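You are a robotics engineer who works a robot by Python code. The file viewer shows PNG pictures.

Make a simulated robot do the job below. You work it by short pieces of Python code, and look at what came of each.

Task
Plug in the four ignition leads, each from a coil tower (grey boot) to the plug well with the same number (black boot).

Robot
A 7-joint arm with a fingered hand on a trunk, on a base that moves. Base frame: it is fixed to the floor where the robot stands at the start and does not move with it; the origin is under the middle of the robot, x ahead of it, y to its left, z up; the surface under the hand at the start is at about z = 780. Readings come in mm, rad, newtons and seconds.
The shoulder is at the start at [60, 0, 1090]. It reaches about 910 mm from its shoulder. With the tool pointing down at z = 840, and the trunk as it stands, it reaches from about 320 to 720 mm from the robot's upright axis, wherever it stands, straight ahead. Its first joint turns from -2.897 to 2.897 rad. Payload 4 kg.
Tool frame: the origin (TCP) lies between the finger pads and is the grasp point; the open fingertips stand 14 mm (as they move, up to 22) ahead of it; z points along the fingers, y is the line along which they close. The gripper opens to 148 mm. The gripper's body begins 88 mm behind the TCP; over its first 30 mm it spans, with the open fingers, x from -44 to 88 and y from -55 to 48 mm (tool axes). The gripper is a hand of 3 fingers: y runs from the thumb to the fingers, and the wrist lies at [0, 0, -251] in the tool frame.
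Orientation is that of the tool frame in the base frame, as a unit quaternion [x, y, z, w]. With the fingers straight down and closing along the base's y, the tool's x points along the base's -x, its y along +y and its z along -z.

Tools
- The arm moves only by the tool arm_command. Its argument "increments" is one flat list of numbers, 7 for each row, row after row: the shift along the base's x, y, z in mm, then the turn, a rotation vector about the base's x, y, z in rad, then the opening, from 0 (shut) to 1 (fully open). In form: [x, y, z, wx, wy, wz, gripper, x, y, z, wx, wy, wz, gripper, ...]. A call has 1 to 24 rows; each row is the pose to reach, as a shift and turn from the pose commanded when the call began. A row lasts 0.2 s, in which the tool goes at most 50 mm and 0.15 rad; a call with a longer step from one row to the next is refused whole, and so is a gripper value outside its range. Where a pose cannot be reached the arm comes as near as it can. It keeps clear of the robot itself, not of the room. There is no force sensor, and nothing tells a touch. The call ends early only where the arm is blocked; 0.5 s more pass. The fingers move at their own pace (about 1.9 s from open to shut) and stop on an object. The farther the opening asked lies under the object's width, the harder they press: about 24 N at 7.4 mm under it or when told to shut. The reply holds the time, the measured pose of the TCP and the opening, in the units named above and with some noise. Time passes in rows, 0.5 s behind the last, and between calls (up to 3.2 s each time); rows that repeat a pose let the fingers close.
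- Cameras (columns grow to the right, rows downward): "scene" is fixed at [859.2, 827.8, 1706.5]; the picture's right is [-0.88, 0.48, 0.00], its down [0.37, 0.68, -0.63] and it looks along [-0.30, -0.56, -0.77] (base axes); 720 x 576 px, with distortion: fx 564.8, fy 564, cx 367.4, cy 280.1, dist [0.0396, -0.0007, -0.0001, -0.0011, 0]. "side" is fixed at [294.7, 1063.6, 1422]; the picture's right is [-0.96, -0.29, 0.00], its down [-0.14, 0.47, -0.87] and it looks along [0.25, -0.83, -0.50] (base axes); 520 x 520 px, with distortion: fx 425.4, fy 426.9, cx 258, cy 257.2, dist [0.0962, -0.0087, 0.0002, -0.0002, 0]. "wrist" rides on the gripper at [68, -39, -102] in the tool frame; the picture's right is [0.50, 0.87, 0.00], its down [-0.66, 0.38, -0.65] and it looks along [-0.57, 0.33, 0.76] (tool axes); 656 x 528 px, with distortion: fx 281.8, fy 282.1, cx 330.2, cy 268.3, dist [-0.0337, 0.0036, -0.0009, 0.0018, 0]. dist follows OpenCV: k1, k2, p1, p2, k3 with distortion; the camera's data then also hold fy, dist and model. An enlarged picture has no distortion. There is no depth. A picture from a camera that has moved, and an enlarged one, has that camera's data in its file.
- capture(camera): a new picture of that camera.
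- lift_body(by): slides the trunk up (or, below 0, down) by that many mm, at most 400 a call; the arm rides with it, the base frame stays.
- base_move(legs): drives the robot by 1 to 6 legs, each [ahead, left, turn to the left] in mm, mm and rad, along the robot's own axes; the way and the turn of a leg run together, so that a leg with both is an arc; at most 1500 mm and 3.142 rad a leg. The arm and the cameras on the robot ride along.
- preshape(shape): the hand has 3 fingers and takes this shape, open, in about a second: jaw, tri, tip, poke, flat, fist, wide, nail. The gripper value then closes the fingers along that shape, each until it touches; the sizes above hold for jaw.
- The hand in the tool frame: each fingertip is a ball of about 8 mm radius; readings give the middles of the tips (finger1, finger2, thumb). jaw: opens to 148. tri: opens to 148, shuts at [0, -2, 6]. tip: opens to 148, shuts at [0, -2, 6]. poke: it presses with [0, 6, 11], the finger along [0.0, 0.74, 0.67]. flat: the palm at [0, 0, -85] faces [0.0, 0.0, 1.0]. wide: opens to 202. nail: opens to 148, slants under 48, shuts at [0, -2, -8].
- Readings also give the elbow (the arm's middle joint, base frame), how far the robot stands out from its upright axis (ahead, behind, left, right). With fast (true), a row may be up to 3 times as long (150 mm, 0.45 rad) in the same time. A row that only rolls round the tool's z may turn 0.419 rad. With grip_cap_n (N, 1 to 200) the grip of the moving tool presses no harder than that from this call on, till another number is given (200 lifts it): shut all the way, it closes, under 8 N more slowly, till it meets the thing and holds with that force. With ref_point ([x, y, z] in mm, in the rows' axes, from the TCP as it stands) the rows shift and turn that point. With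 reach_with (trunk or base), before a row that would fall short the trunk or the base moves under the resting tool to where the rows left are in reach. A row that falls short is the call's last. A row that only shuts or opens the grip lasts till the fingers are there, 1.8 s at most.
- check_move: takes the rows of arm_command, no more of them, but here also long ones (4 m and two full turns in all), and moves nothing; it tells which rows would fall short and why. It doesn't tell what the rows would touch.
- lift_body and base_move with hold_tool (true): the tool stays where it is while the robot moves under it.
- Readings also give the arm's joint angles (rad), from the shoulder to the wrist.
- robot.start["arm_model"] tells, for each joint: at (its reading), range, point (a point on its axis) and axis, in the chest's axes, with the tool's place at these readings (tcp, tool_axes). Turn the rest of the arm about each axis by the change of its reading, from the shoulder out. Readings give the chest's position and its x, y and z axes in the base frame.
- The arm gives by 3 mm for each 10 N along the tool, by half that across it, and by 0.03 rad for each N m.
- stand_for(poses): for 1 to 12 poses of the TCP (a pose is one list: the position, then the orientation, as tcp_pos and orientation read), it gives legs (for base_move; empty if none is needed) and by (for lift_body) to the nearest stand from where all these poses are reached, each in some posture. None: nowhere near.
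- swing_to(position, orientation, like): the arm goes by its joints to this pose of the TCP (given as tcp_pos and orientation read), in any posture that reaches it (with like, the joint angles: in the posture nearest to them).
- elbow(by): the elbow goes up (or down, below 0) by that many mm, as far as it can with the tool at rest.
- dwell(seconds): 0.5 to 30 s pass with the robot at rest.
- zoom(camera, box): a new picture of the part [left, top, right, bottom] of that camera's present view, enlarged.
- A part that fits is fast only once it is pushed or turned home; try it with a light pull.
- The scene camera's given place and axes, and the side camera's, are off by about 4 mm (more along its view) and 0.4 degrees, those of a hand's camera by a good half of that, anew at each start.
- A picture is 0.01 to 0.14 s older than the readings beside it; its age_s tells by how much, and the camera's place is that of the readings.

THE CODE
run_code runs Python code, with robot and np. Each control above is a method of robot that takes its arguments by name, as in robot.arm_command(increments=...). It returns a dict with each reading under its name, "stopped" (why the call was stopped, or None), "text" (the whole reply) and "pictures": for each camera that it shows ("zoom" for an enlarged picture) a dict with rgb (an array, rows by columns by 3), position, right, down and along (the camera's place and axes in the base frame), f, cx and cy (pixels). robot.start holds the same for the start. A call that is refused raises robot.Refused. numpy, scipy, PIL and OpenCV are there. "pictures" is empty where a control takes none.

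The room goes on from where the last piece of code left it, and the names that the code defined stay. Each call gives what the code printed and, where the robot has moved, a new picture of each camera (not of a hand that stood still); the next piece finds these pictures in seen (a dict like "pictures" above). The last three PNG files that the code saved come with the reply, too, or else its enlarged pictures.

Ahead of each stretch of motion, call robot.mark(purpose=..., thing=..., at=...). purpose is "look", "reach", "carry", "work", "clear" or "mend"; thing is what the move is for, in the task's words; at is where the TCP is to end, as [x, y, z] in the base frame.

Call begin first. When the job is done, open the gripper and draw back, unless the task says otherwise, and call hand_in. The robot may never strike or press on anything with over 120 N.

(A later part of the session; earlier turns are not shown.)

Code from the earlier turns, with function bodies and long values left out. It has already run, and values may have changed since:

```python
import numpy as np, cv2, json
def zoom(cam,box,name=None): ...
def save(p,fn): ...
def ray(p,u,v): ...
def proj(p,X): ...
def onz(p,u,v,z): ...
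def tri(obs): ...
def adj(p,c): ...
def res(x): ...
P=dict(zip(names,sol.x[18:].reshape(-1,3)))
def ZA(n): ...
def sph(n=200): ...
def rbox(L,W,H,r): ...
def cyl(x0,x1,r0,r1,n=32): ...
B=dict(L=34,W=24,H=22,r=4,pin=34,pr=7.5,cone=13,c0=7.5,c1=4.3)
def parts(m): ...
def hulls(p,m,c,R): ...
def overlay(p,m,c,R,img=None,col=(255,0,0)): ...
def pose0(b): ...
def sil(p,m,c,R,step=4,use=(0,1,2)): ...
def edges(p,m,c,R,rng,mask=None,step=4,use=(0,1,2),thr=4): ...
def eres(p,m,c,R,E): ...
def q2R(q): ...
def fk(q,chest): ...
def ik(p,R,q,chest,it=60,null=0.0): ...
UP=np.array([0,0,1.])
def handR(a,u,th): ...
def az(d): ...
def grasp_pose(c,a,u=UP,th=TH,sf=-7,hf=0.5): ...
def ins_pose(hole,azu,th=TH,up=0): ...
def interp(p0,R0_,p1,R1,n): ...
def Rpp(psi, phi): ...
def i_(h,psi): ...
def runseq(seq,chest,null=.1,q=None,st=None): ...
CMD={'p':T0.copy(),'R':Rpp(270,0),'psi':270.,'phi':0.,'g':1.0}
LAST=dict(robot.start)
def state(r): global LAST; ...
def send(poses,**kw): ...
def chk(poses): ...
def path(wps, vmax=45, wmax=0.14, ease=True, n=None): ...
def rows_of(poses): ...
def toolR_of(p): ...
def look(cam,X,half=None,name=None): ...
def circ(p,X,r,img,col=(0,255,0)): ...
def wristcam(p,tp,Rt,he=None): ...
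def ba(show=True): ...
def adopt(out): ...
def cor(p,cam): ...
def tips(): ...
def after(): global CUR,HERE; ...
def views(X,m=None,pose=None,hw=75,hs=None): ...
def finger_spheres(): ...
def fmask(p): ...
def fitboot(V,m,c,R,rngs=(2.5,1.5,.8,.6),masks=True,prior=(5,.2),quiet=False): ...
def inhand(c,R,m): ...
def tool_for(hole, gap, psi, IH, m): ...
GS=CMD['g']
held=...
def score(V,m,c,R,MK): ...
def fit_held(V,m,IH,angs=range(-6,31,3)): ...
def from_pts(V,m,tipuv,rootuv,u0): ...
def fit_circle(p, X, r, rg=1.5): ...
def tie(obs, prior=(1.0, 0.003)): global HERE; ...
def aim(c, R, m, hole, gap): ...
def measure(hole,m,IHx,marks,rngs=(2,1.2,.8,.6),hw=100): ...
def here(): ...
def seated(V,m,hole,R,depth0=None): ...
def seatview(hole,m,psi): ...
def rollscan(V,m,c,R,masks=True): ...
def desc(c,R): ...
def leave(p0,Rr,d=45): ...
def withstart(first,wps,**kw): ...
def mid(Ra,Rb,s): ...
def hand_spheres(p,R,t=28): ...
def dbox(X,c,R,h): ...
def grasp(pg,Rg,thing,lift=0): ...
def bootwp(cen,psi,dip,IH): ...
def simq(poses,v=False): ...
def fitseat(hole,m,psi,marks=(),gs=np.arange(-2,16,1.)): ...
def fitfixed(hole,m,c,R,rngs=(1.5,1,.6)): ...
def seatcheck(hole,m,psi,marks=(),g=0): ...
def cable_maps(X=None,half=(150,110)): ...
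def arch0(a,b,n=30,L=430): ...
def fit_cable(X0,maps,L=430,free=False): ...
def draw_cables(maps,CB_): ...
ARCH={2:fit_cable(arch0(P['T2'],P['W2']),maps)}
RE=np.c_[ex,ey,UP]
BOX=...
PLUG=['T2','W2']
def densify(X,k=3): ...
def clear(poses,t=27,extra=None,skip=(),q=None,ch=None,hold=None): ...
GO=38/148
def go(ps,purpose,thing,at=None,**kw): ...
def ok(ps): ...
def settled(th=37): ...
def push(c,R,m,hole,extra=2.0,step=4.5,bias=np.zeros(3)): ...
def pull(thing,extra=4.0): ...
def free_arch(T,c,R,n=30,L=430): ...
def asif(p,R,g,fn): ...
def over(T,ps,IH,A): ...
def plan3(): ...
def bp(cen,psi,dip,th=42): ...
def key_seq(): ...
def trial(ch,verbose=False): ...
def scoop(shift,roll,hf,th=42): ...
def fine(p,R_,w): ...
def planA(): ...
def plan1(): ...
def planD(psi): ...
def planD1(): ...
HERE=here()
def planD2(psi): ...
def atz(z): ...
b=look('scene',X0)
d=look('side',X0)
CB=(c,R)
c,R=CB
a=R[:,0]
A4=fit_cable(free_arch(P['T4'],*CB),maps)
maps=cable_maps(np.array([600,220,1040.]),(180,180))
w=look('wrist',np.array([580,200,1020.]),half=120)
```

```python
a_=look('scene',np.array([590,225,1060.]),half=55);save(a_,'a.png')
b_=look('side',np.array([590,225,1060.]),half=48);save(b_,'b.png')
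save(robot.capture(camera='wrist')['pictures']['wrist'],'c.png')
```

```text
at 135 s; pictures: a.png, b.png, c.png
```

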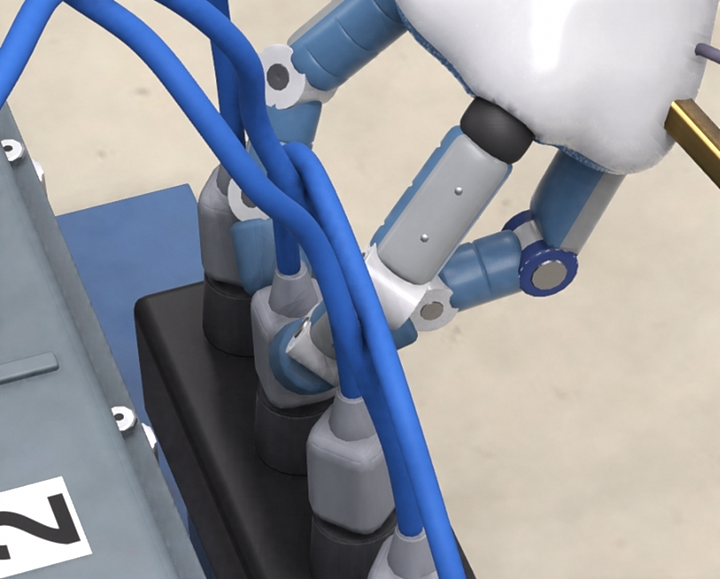

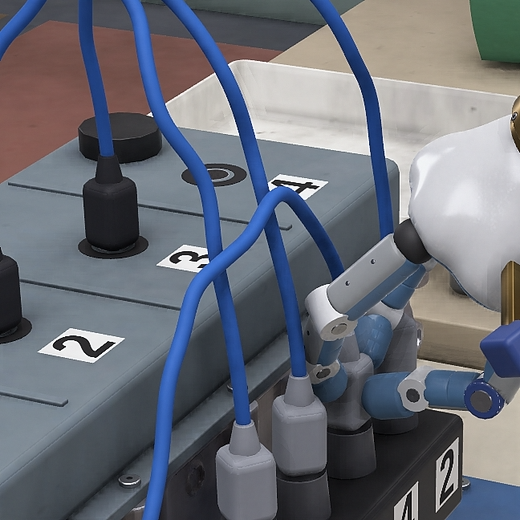

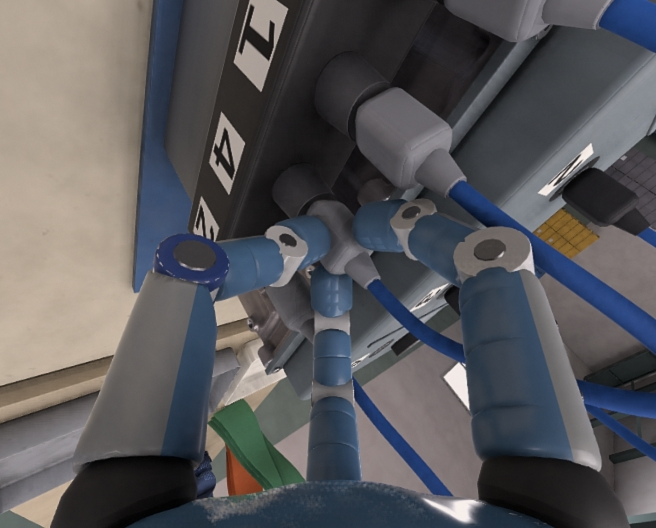

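```python
c,R=CB;a=R[:,0];uB=R[:,2] if R[0,2]<-.8 else [u for u in(R[:,1],-R[:,1],-R[:,2]) if u[0]<-.8][0]
pg,Rg=grasp_pose(c,a,uB,sf=-4.5,hf=1)
A4c=A4.copy()
# robot-side guess for the hidden part
for i in range(2,13): A4c[i,0]=np.interp(A4[i,1],[152,175,205,245,270],[577,576,581,589,599])
p0=CMD['p']-UP*2.5;R0_=CMD['R'].copy()
print(R0_[:,2], CMD)
off=np.array([.4,2,-.5])
for nm,dirn in [('z',-R0_[:,2]),('flat',(az(171)*.85+UP*.53)),('steep',az(171)*.5+UP*.866)]:
    for t in(24,):
        print(nm);clear([(p0+off+dirn*s,R0_,33/148) for s in np.arange(0,50,4)],t=t,extra={4:A4c},skip=())
```

```text
[ 0.61 -0.1  -0.79] {'p': array([567.12, 151.66, 983.  ]), 'R': array([[ 0.17,  0.77,  0.61],
       [ 0.98, -0.14, -0.1 ],
       [ 0.01,  0.62, -0.79]]), 'psi': 270.0, 'phi': 0.0, 'g': 0.08783783783783784}
z
13 rows; end q [-0.7   0.23 -0.23  2.1  -0.93  0.42  1.46] min|q6| 0.31 err 0.0 maxstep 0.01
{'flange': (36.1, 0, 0), 'coil': (22.7, 0, 22), 'towers': (5.7, 0, 22), 'T2': (0.8, 0, 13), 'T1': (2.0, 0, 2), 'T4': (-1.2, 0, 0), 'arch2': (-1.4, 0, 15), 'arch1': (-1.6, 0, 4), 'arch4': (9.1, 3, 0)}
flat
13 rows; end q [-0.76  0.23 -0.27  2.15 -1.    0.4   1.56] min|q6| 0.31 err 0.0 maxstep 0.01
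{'flange': (36.1, 0, 0), 'coil': (22.7, 0, 22), 'towers': (5.7, 0, 22), 'T2': (0.8, 0, 13), 'T1': (2.0, 0, 2), 'T4': (-1.2, 0, 0), 'arch2': (-1.4, 0, 15), 'arch1': (-1.6, 0, 4), 'arch4': (10.5, 3, 0)}
steep
13 rows; end q [-0.68  0.23 -0.21  2.08 -0.9   0.43  1.42] min|q6| 0.31 err 0.0 maxstep 0.01
{'flange': (36.1, 0, 0), 'coil': (22.7, 0, 22), 'towers': (5.7, 0, 22), 'T2': (0.8, 0, 13), 'T1': (2.0, 0, 2), 'T4': (-1.2, 0, 0), 'arch2': (-1.4, 0, 15), 'arch1': (-1.6, 0, 4), 'arch4': (8.6, 4, 0)}
at 135 s; pictures: none, as the robot has not moved
```

```python
dirn=az(171)*.7+UP*.714
first=[(p0,R0_,GS),(p0,R0_,33/148),(p0+dirn*8,R0_,33/148),(p0+dirn*24,R0_,33/148),(p0+dirn*50,R0_,34/148)]
pre=pg-Rg[:,2]*60-off
wps=[(np.array([490,205,1035.]),mid(R0_,Rg,.2),GO),(np.array([480,320,985.]),mid(R0_,Rg,.65),42/148),(pre-Rg[:,2]*30+np.array([-6,0,0]),Rg,44/148),(pre,Rg,44/148)]
ps=withstart(first,wps,vmax=42)
print([p.round().tolist() for p,_,_ in ps])
q=clear(ps[4:],extra={4:A4c},t=30)
clear([(pre+off+Rg[:,2]*s,Rg,GO) for s in np.arange(0,61,10)],q=q,extra={4:A4c},t=29)
ok(ps+[(pg,Rg,GO)])
```

```text
[[567.0, 152.0, 980.0], [567.0, 152.0, 980.0], [562.0, 153.0, 986.0], [551.0, 154.0, 998.0], [533.0, 157.0, 1016.0], [517.0, 169.0, 1025.0], [492.0, 200.0, 1035.0], [485.0, 240.0, 1028.0], [482.0, 277.0, 1011.0], [480.0, 313.0, 990.0], [484.0, 346.0, 965.0], [497.0, 374.0, 936.0], [516.0, 388.0, 903.0], [528.0, 390.0, 887.0]]
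10 rows; end q [-0.8   0.72 -0.03  1.66 -0.59  0.37  1.68] min|q6| 0.37 err 0.0 maxstep 0.14
{'T2': (32.2, 0, 11), 'T1': (32.9, 0, 0), 'T4': (33.2, 0, 0), 'arch2': (22.3, 0, 13), 'arch1': (21.2, 0, 3), 'arch4': (24.0, 0, 0)}
7 rows; end q [-0.78  0.89 -0.04  1.53 -0.6   0.33  1.69] min|q6| 0.33 err 0.0 maxstep 0.03
{'plate': (25.4, 6, 11), 'table': (27.9, 6, 22), 'arch4': (16.0, 4, 11)}
every row is in reach
at 135 s; pictures: scene, wrist, side
```

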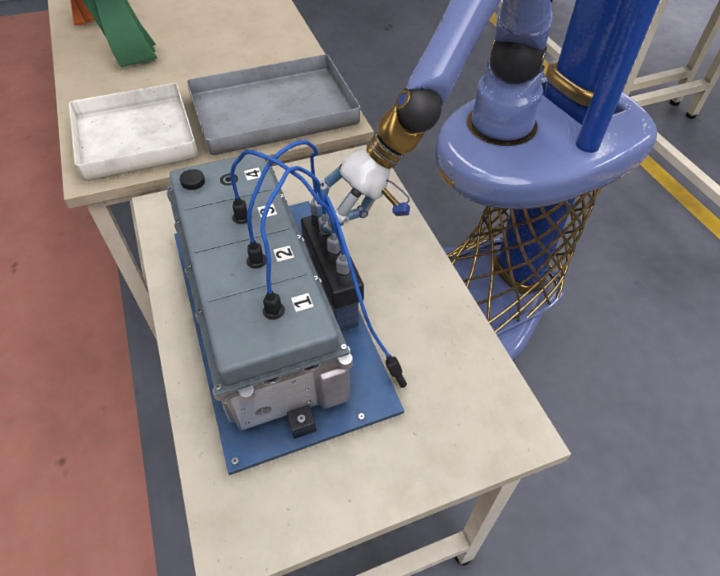

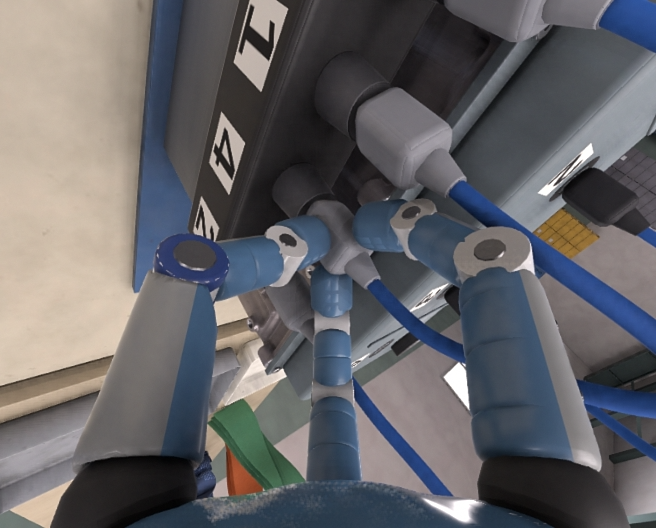

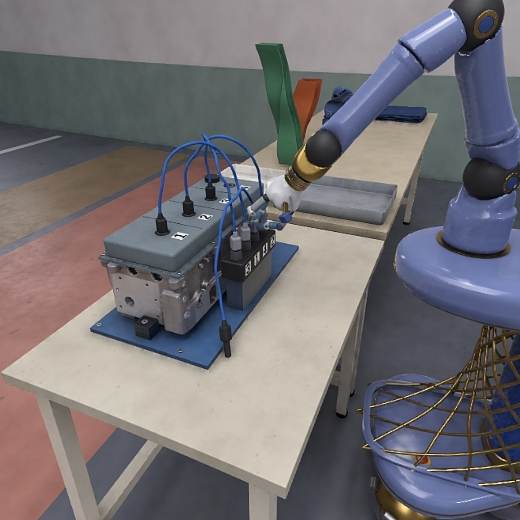

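```python
if go(ps[:5],'clear','grey boot on coil tower 4'):
    go(ps[5:],'reach','black boot of lead 4',at=pg)
after()
V=views(CB[0],hw=90)
c,R=fitboot(V,B,*CB,rngs=(4,2.5,1.5,.8,.6));desc(c,R);print(c-CB[0],HERE[0]-CMD['p'])
```

```text
{'stopped': None, 'clock': 137.0, 'tcp_pos': [532.0, 157.4, 1014.4], 'orientation': [0.725, 0.605, 0.215, 0.248], 'width': 32.5, 'fingertips': [[21.3, 12.2, 4.9], [-21.0, 11.8, 5.5], [0.0, -22.6, 5.5]], 'joint angles': [-0.726, 0.218, -0.25, 2.131, -0.958, 0.415, 1.499]}
meas-cmd [-0.55  0.26 -1.8 ] [-0.11 -0.27 -0.09]
{'stopped': None, 'clock': 139.8, 'tcp_pos': [527.9, 391.3, 885.9], 'orientation': [0.805, 0.542, 0.23, 0.074], 'width': 43.4, 'fingertips': [[25.8, 14.2, 6.1], [-25.3, 14.7, 6.1], [0.8, -29.1, 6.7]], 'joint angles': [-0.806, 0.726, -0.04, 1.66, -0.574, 0.377, 1.67]}
meas-cmd [-0.32  1.67 -0.89] [-0.51  0.03  0.18]
fit n [153, 149, 176] med [0.07, 0.07, 0.18]
centre [567.45 397.27 827.35] azimuth 120.5 dip 63.9 roll -43.7 up face [-0.92  0.21  0.32]
[-0.08 -0.37 -0.39] [-0.16  0.84 -0.44]
at 140 s; pictures: scene, wrist, side, a.png, b.png, c.png
```

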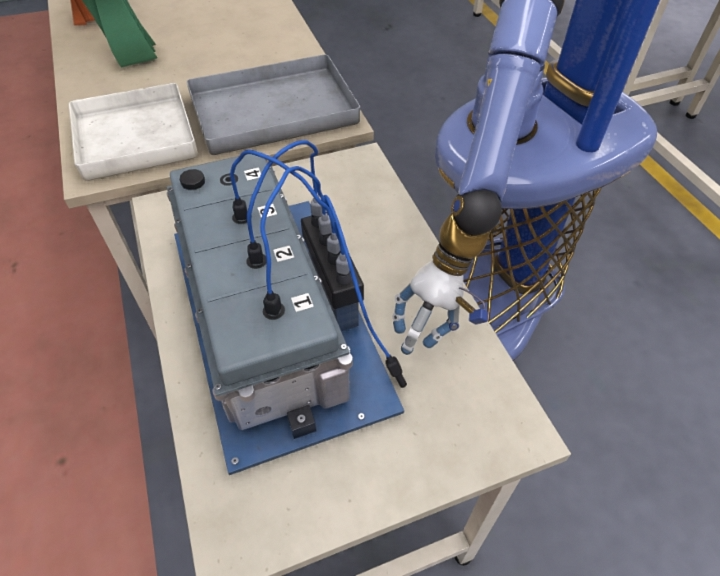

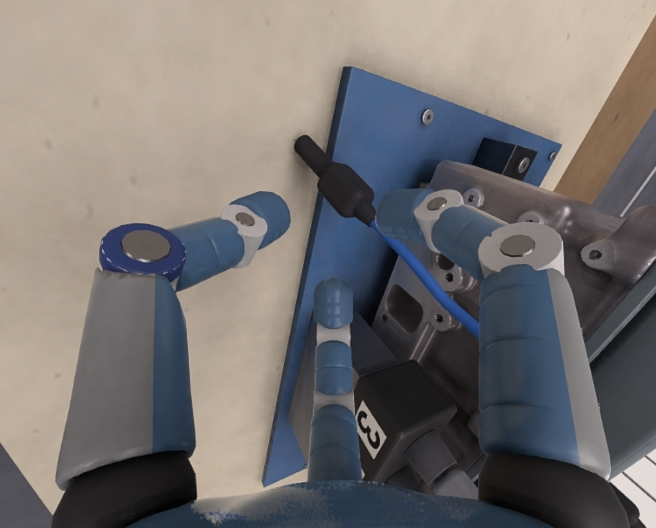

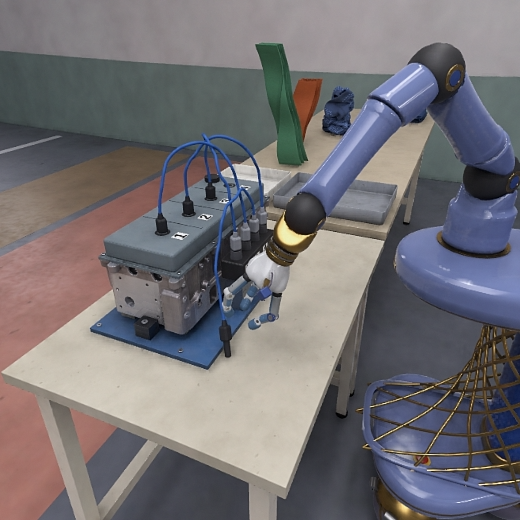

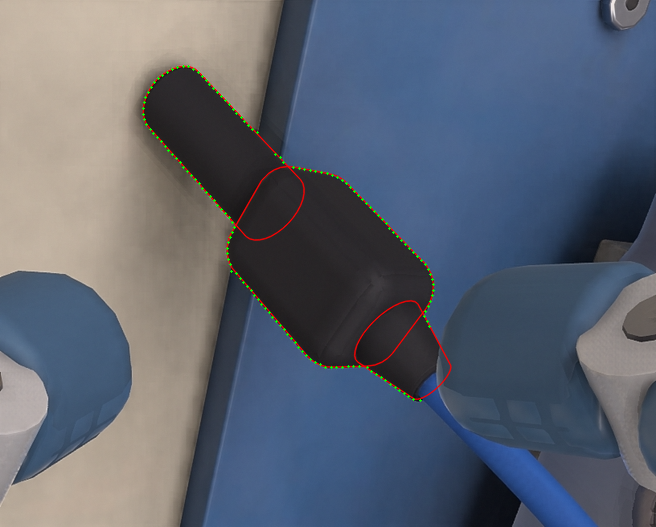

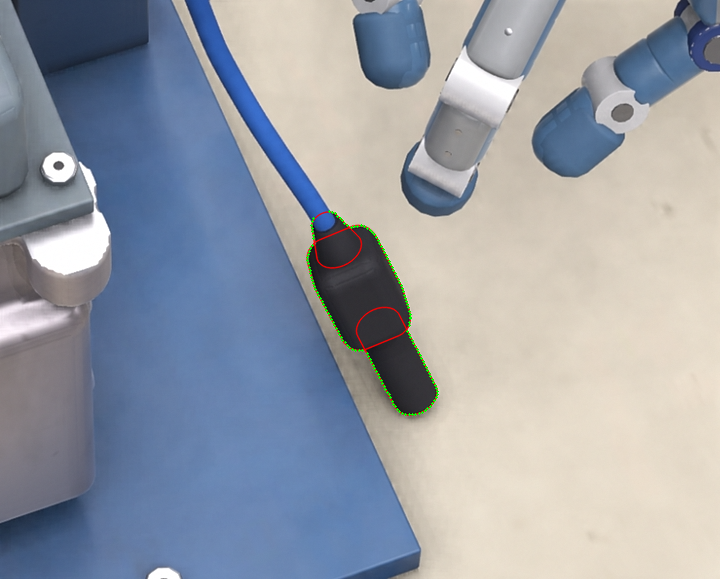

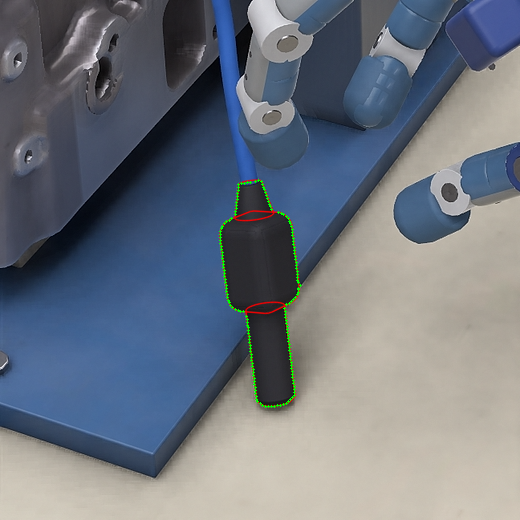

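```python
CB=(c,R);a=R[:,0];uB=[u for u in(R[:,1],-R[:,1],R[:,2],-R[:,2]) if u[0]<-.8][0]
pg,Rg=grasp_pose(c,a,uB,sf=-4.5,hf=1);pg=pg-(HERE[0]-CMD['p'])
grasp(pg,Rg,'black boot of lead 4')
IHg=(np.array([0,5,8.]),settled(35)[1])
V=views(c,hw=90)
c,R=fitboot(V,B,*held(IHg),rngs=(5,3,1.5,.8,.6));desc(c,R);IH=inhand(c,R,B)
```

```text
{'stopped': None, 'clock': 142.5, 'tcp_pos': [555.3, 400.5, 833.8], 'orientation': [0.805, 0.54, 0.234, 0.072], 'width': 28.7, 'fingertips': [[14.8, 3.9, 3.0], [-16.7, 4.8, 2.1], [0.5, -10.8, 0.0]], 'joint angles': [-0.794, 0.887, -0.063, 1.539, -0.574, 0.319, 1.669]}
meas-cmd [-0.47  1.92  0.37] [-0.31 -0.11  0.  ]
fit n [83, 94, 103] med [0.3, 0.07, 0.26]
centre [561.85 398.07 828.04] azimuth 109.2 dip 67.0 roll -52.8 up face [-0.94  0.26  0.24]
in hand: centre [-1.06  3.83  7.56] axis [ 0.02 -0.6   0.8 ] theta 36.6 tips in boot frame [[-3.4, -15.9, 3.0], [-5.2, 15.6, 2.1], [2.7, -1.2, 16.3]]
at 143 s; pictures: scene, wrist, side, a.png, b.png, c.png
```

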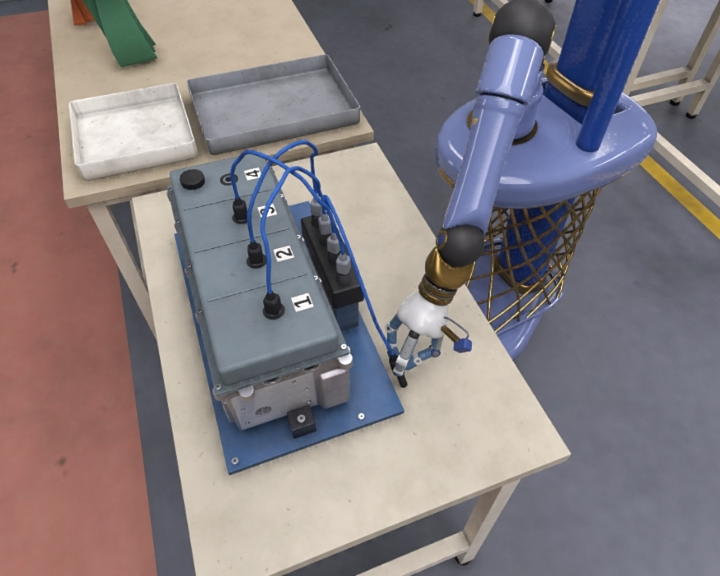

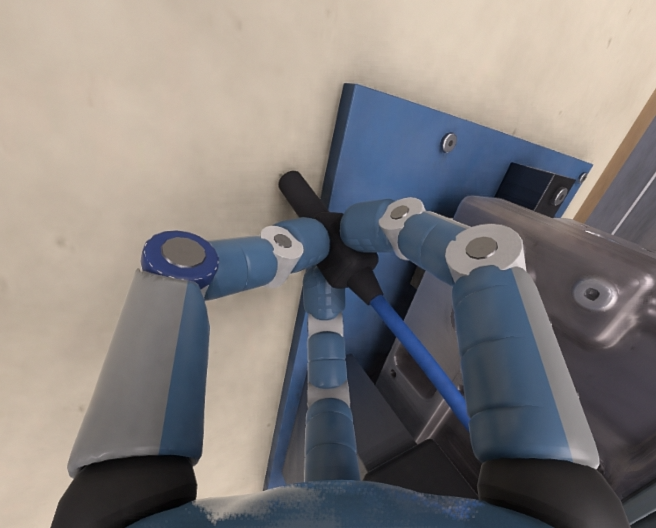

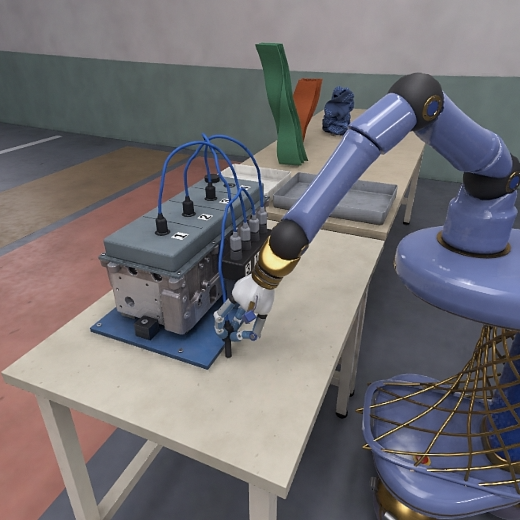

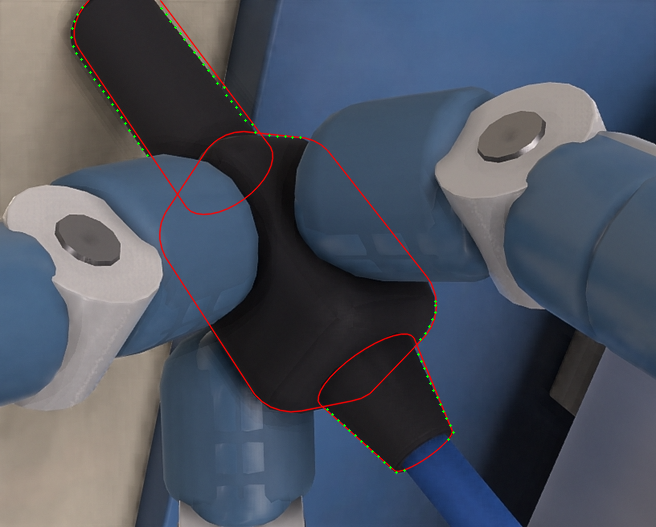

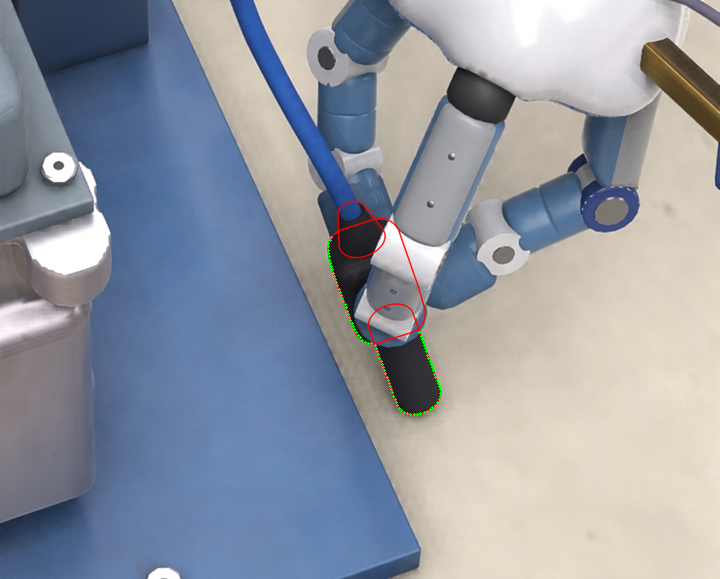

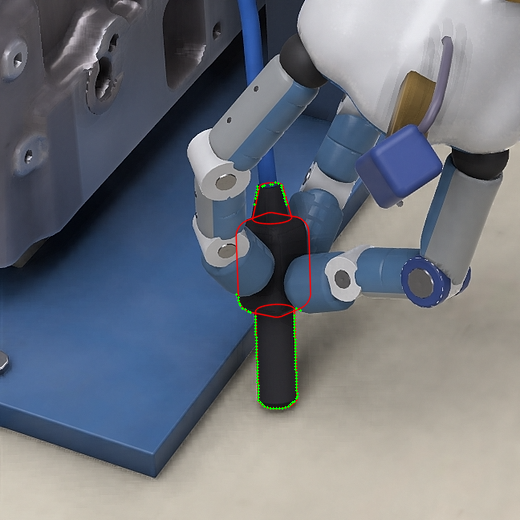

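```python
IHc=(np.array([-.5,4.5,8.]),settled(36)[1])
for psiF in(235,250):
    pF,RF=tool_for(P['W4'],12,psiF,IHc,B)
    wps=[(CMD['p']+np.array([-8,-3,28.]),CMD['R'],GS),bootwp((490,305,985),170,90,IHc),bootwp((450,165,1085),185,90,IHc),bootwp((505,25,1125),212,90,IHc),bootwp((630,-18,1118),psiF-8,90,IHc),(pF+np.array([-4,-1,16.]),RF,GS),(pF,RF,GS)]
    ps=path(wps,vmax=42)
    q=clear(ps,t=18,hold=(*IHc,B));ok(ps)
    print([round(np.linalg.norm(p-P['T4']-UP*46)) for p,_,_ in ps])
    print(over(P['T4'],ps,IHc,ARCH[2]))
    X=free_arch(P['T4'],pF+RF@IHc[0],RF@IHc[1]);clear([(pF-UP*s,RF,GS) for s in(0,20,46)],q=q,t=18,extra={4:X},skip=('W4',))
```

```text
20 rows; end q [-2.33 -1.01 -1.89  1.15 -0.49  1.09 -0.84] min|q6| 0.34 err 0.0 maxstep 0.39
{'engine': (11.7, 19, 48), 'plate': (21.1, 0, 48), 'table': (19.4, 0, 48)}
every row is in reach
[286, 262, 236, 212, 190, 172, 161, 157, 159, 164, 170, 179, 191, 202, 205, 211, 218, 221, 219, 214]
[None, None, None, None, None, None, None, None, None, None, None, None, None, None, 222, 44, -18, -38, -52, -52]
3 rows; end q [-2.31 -1.06 -1.91  1.23 -0.51  1.   -0.85] min|q6| 1.00 err 0.0 maxstep 0.05
{'engine': (-3.7, 2, 22), 'flange': (33.3, 2, 22), 'arch4': (14.0, 0, 12)}
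21 rows; end q [-2.46 -1.13 -1.84  0.85 -0.51  1.38 -1.12] min|q6| 0.34 err 0.0 maxstep 0.35
{'engine': (11.7, 20, 48), 'plate': (21.6, 0, 48), 'table': (20.0, 0, 48)}
every row is in reach
[285, 262, 237, 213, 191, 173, 162, 157, 158, 163, 168, 177, 189, 199, 203, 207, 213, 220, 223, 221, 216]
[None, None, None, None, None, None, None, None, None, None, None, None, None, None, None, 221, 30, -18, -38, -52, -52]
3 rows; end q [-2.42 -1.18 -1.85  0.95 -0.53  1.28 -1.13] min|q6| 1.28 err 0.0 maxstep 0.06
{'engine': (-3.7, 2, 22), 'flange': (33.3, 2, 22), 'arch4': (14.0, 0, 12)}
at 143 s; pictures: scene, wrist, side
```

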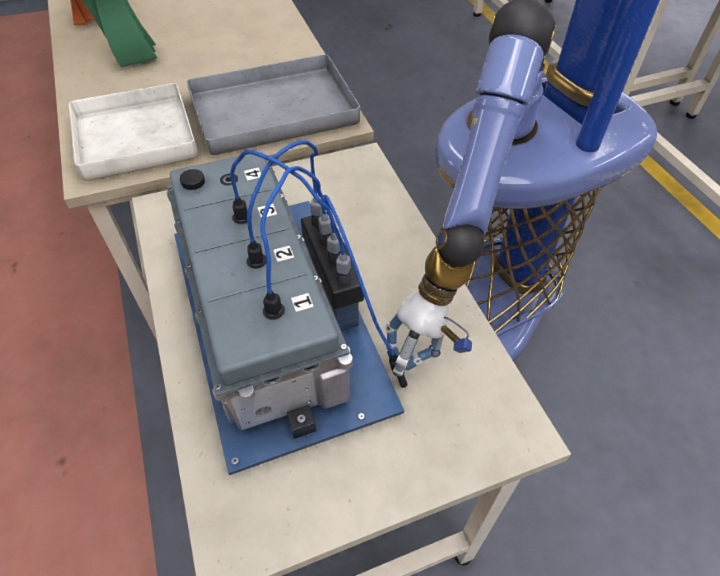

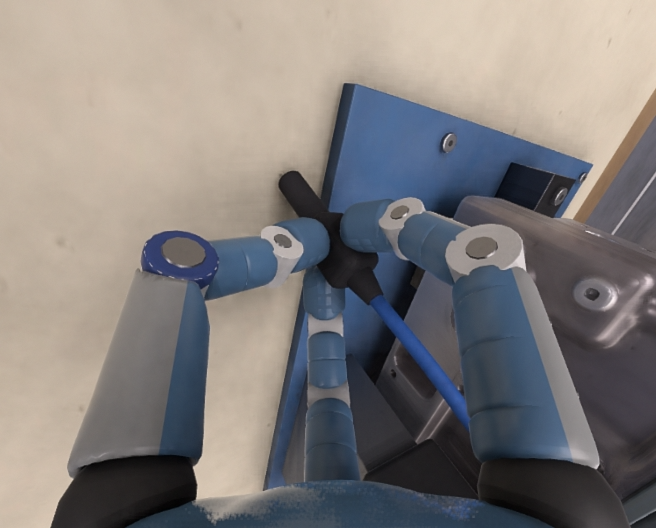

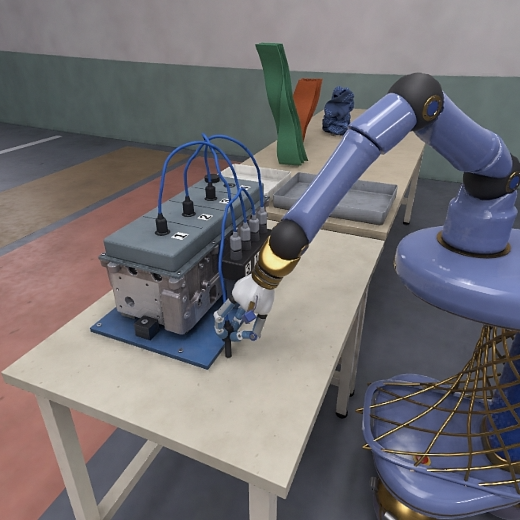

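```python
def qtrace(ps):
    q=np.array(LAST['joint angles']);ch=np.array(LAST['chest position'])
    for p,R_,g in ps:
        q,e,pts=ik(p,R_,q,ch,it=10);print(p.round(),q.round(2),pts[3].round())
psiF=240
pF,RF=tool_for(P['W4'],12,psiF,IHc,B)
wps=[(CMD['p']+np.array([-8,-3,28.]),CMD['R'],GS),bootwp((492,305,975),172,72,IHc),bootwp((465,170,1055),190,64,IHc),bootwp((515,35,1100),218,66,IHc),bootwp((632,-16,1115),psiF-5,80,IHc),(pF+np.array([-4,-1,16.]),RF,GS),(pF,RF,GS)]
ps=path(wps,vmax=42)
q=clear(ps,t=18,hold=(*IHc,B));qtrace(ps)
print(over(P['T4'],ps,IHc,ARCH[2]))
```

```text
19 rows; end q [ 0.4   0.76  0.28  1.06  0.44  1.17 -1.4 ] min|q6| 0.34 err 0.0 maxstep 0.28
{'engine': (11.7, 18, 48), 'plate': (21.7, 0, 48), 'table': (20.2, 0, 48)}
[550. 397. 855.] [-0.79  0.83 -0.05  1.57 -0.57  0.34  1.66] [ 254.  199. 1290.]
[535. 386. 890.] [-0.76  0.73 -0.    1.63 -0.56  0.42  1.6 ] [ 242.  181. 1317.]
[518. 366. 921.] [-0.72  0.64  0.07  1.67 -0.54  0.54  1.5 ] [ 232.  159. 1339.]
[501. 340. 950.] [-0.66  0.56  0.13  1.7  -0.51  0.67  1.36] [ 221.  137. 1358.]
[488. 312. 976.] [-0.59  0.48  0.18  1.72 -0.47  0.79  1.21] [ 211.  117. 1373.]
[ 477.  281. 1002.] [-0.51  0.4   0.23  1.75 -0.41  0.86  1.04] [ 199.   93. 1387.]
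[ 469.  247. 1023.] [-0.4   0.31  0.27  1.81 -0.33  0.89  0.85] [ 182.   68. 1401.]
[ 462.  212. 1043.] [-0.28  0.23  0.29  1.86 -0.23  0.91  0.62] [ 162.   46. 1411.]
[ 459.  174. 1060.] [-0.16  0.15  0.29  1.89 -0.12  0.94  0.35] [ 143.   30. 1419.]
[ 463.  137. 1075.] [-0.06  0.11  0.27  1.89 -0.04  0.98  0.07] [ 132.   20. 1422.]
[ 474.   99. 1087.] [ 0.03  0.11  0.24  1.85  0.02  1.02 -0.2 ] [ 130.   13. 1422.]
[ 489.   63. 1098.] [ 0.1   0.12  0.2   1.8   0.06  1.06 -0.45] [ 137.    5. 1421.]
[ 510.   32. 1107.] [ 0.17  0.17  0.18  1.72  0.11  1.09 -0.71] [ 150.   -3. 1417.]
[ 542.    7. 1113.] [ 0.24  0.25  0.17  1.6   0.17  1.13 -0.92] [ 175.  -16. 1409.]
[ 577.  -11. 1118.] [ 0.29  0.35  0.17  1.46  0.23  1.16 -1.07] [ 204.  -31. 1395.]
[ 618.  -21. 1120.] [ 0.35  0.48  0.2   1.29  0.31  1.21 -1.21] [ 237.  -51. 1374.]
[ 653.  -20. 1114.] [ 0.39  0.6   0.24  1.16  0.39  1.22 -1.31] [ 265.  -70. 1349.]
[ 687.  -15. 1090.] [ 0.4   0.73  0.28  1.05  0.44  1.21 -1.38] [ 294.  -83. 1318.]
[ 692.  -13. 1072.] [ 0.4   0.76  0.28  1.06  0.44  1.17 -1.4 ] [ 300.  -85. 1312.]
[None, None, None, None, None, None, None, None, None, None, None, 111, 84, 37, 0, -22, -47, -53, -52]
at 143 s; pictures: none, as the robot has not moved
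```

```python
if ok(ps):
    go(ps,'carry','black boot of lead 4 to plug well 4');after()
    V,c,R,IH2=measure(P['W4'],B,IHc,[('W4',17.3)],rngs=(5,3,1.5,.8,.6))
```

```text
every row is in reach
{'stopped': None, 'clock': 146.7, 'tcp_pos': [692.0, -13.0, 1069.8], 'orientation': [0.243, 0.919, 0.299, 0.082], 'width': 27.9, 'fingertips': [[14.8, 3.9, 3.0], [-15.9, 6.3, 2.4], [0.2, -8.6, 0.3]], 'joint angles': [0.38, 0.75, 0.23, 1.066, 0.482, 1.178, -1.429]}
meas-cmd [ 0.11  0.37 -2.23] [-0.04 -0.33  0.28]
tie [0.91 0.23 0.88] [ 0.01 -0.03 -0.  ] res [0.01 0.02]
fit n [95, 96, 87] med [0.03, 0.07, 0.11]
in hand: centre [-0.84  4.69  7.49] axis [-0.03 -0.61  0.8 ] theta 37.3 tips in boot frame [[-3.5, -15.7, 2.7], [-4.6, 15.1, 2.4], [2.3, -1.7, 14.9]]
tip-hole [ 1.95 -1.54 12.33] axis [0.015, -0.032, -0.999] true-cmd [ 0.97  0.42 -0.24]
at 147 s; pictures: scene, wrist, side, a.png, b.png, c.png
```

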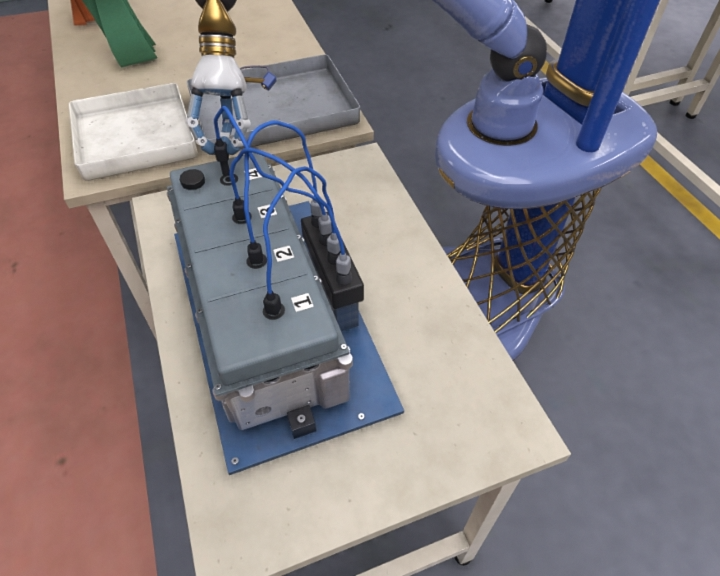

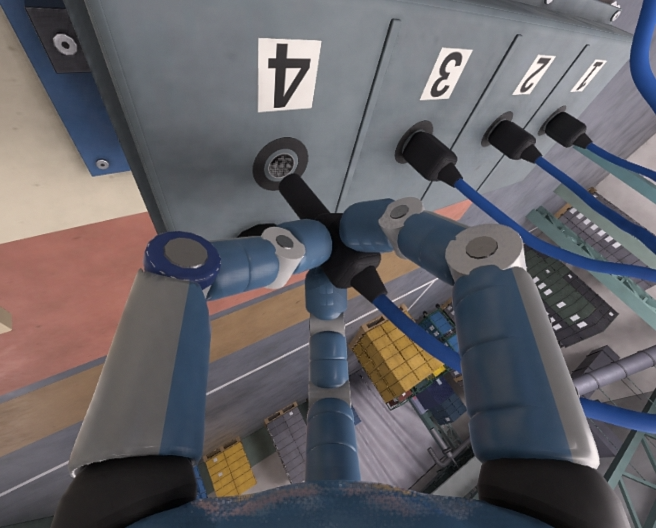

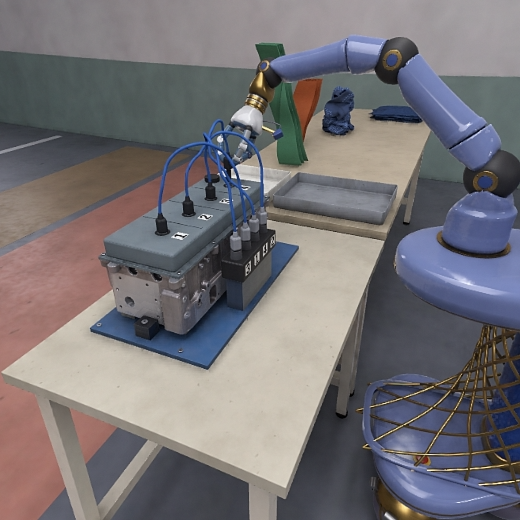

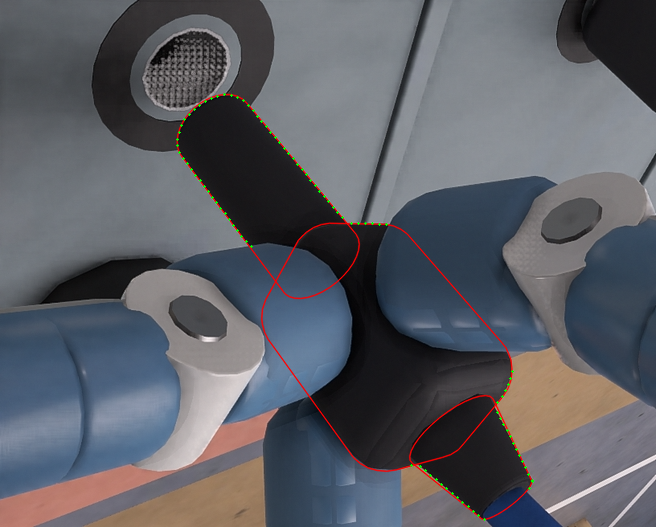

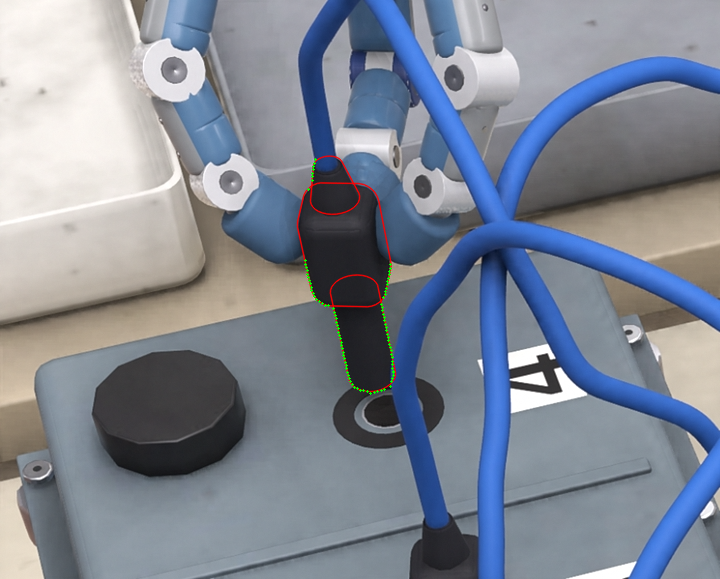

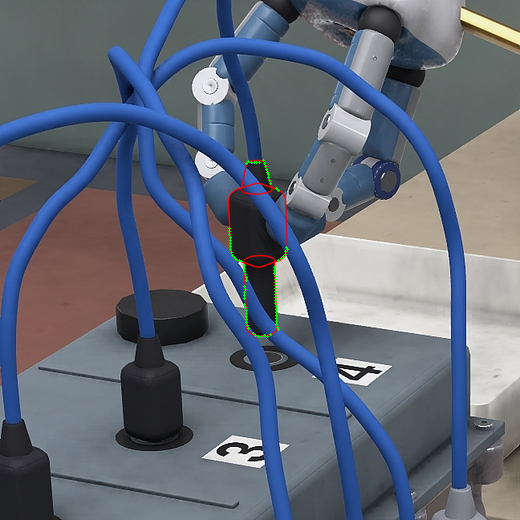

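```python
p1,R1=aim(c,R,B,P['W4'],2.0)
go([((CMD['p']+p1)/2,mid(CMD['R'],R1,.6),GS),(p1,R1,GS)],'carry','black boot of lead 4 to plug well 4');after()
V,c,R,IH2=measure(P['W4'],B,IH2,[('W4',17.3)],rngs=(2,1.2,.8,.6))
```

```text
{'stopped': None, 'clock': 147.6, 'tcp_pos': [689.4, -12.6, 1061.0], 'orientation': [0.249, 0.914, 0.311, 0.072], 'width': 28.8, 'fingertips': [[14.8, 3.9, 3.0], [-15.9, 6.3, 2.4], [0.0, -9.5, -0.8]], 'joint angles': [0.396, 0.768, 0.241, 1.079, 0.501, 1.175, -1.436]}
meas-cmd [-1.36  1.01 -0.58] [-0.13 -0.32 -0.05]
tie [ 0.95 -0.02  0.88] [ 0.   -0.03 -0.  ] res [0.01 0.03]
fit n [93, 78, 85] med [0.04, 0.07, 0.21]
in hand: centre [-1.22  4.75  8.2 ] axis [-0.03 -0.61  0.79] theta 37.8 tips in boot frame [[-4.1, -16.2, 2.5], [-5.1, 14.6, 3.6], [1.6, -2.7, 16.6]]
tip-hole [-0.06 -0.29  2.29] axis [0.001, -0.011, -1.0] true-cmd [0.27 0.48 0.59]
at 148 s; pictures: scene, wrist, side, a.png, b.png, c.png
```

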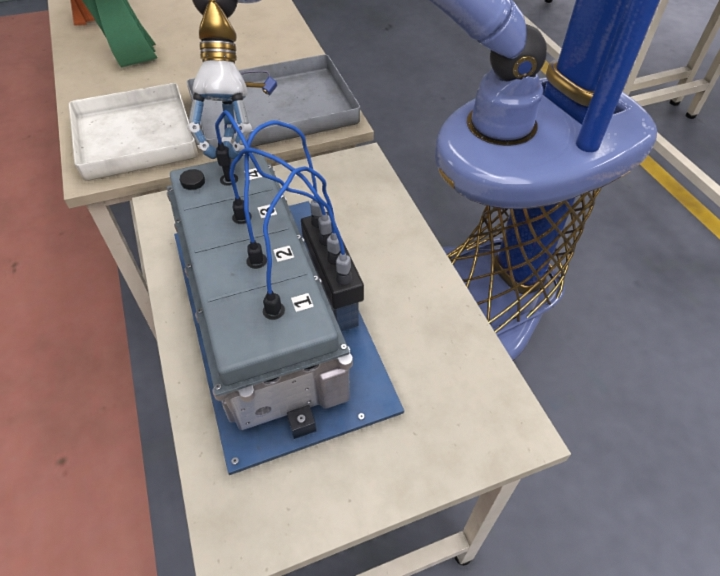

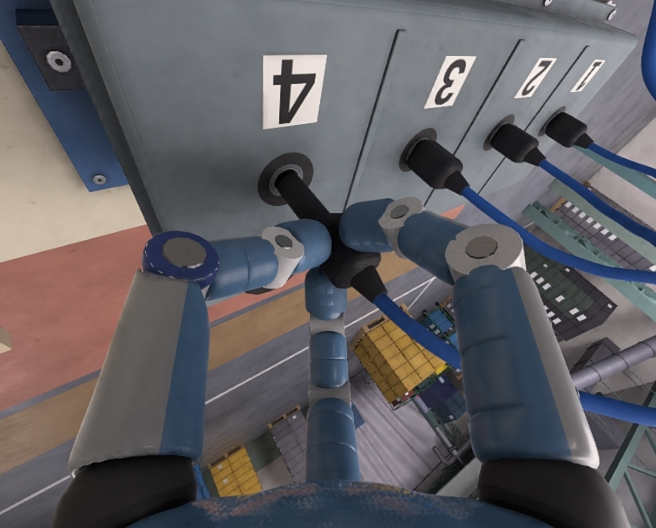

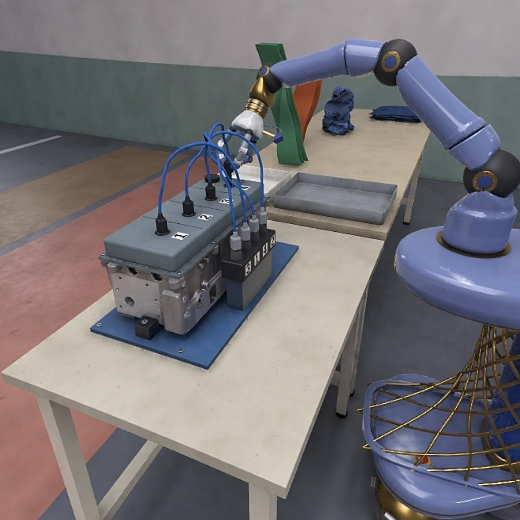

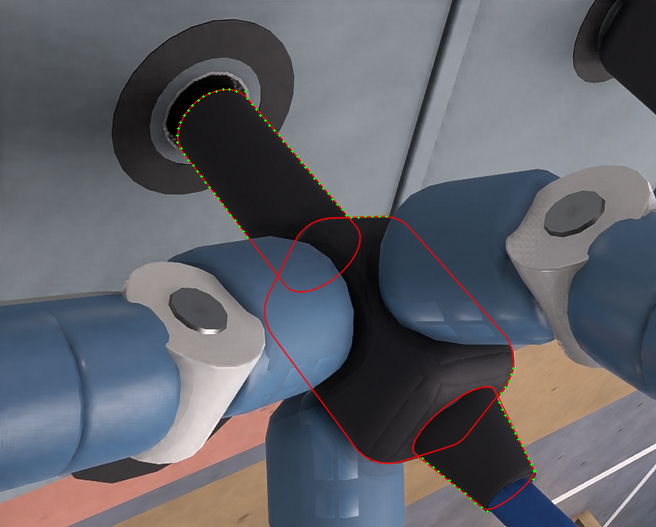

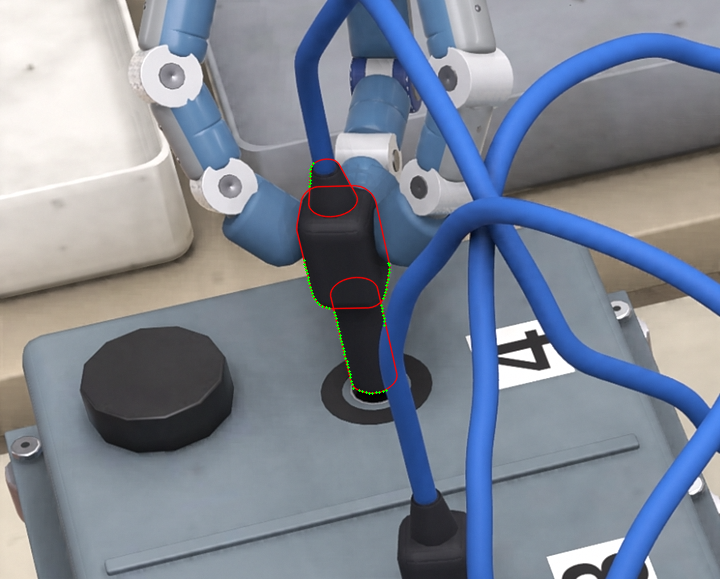

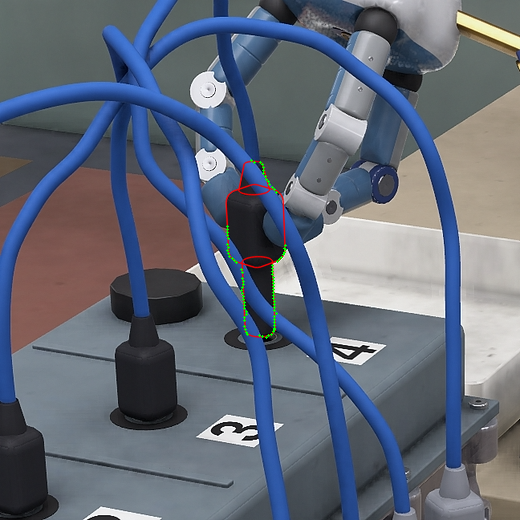

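```python
ps=push(c,R,B,P['W4'],extra=9.5,step=6)
ps=ps[1:] if np.linalg.norm(ps[0][0]-CMD['p'])<1.5 else ps
go(ps,'work','press black boot of lead 4 into plug well 4');after()
print(HERE[0]-CMD['p'])
V=seatcheck(P['W4'],B,240,[('W4',17.3)])
```

```text
{'stopped': None, 'clock': 149.7, 'tcp_pos': [688.6, -14.1, 1021.9], 'orientation': [0.248, 0.912, 0.32, 0.072], 'width': 28.5, 'fingertips': [[15.2, 6.3, 2.9], [-17.3, 7.3, 2.3], [-0.1, -9.1, -0.3]], 'joint angles': [0.419, 0.806, 0.258, 1.143, 0.522, 1.096, -1.504]}
meas-cmd [-2.29 -0.18  6.68] [ 0.25 -0.7   0.07]
[-2.29 -0.18  6.68]
tie [ 0.52 -0.73  0.22] [-0. -0. -0.] res [-0.01  0.01]
at 150 s; pictures: scene, wrist, side, a.png
```

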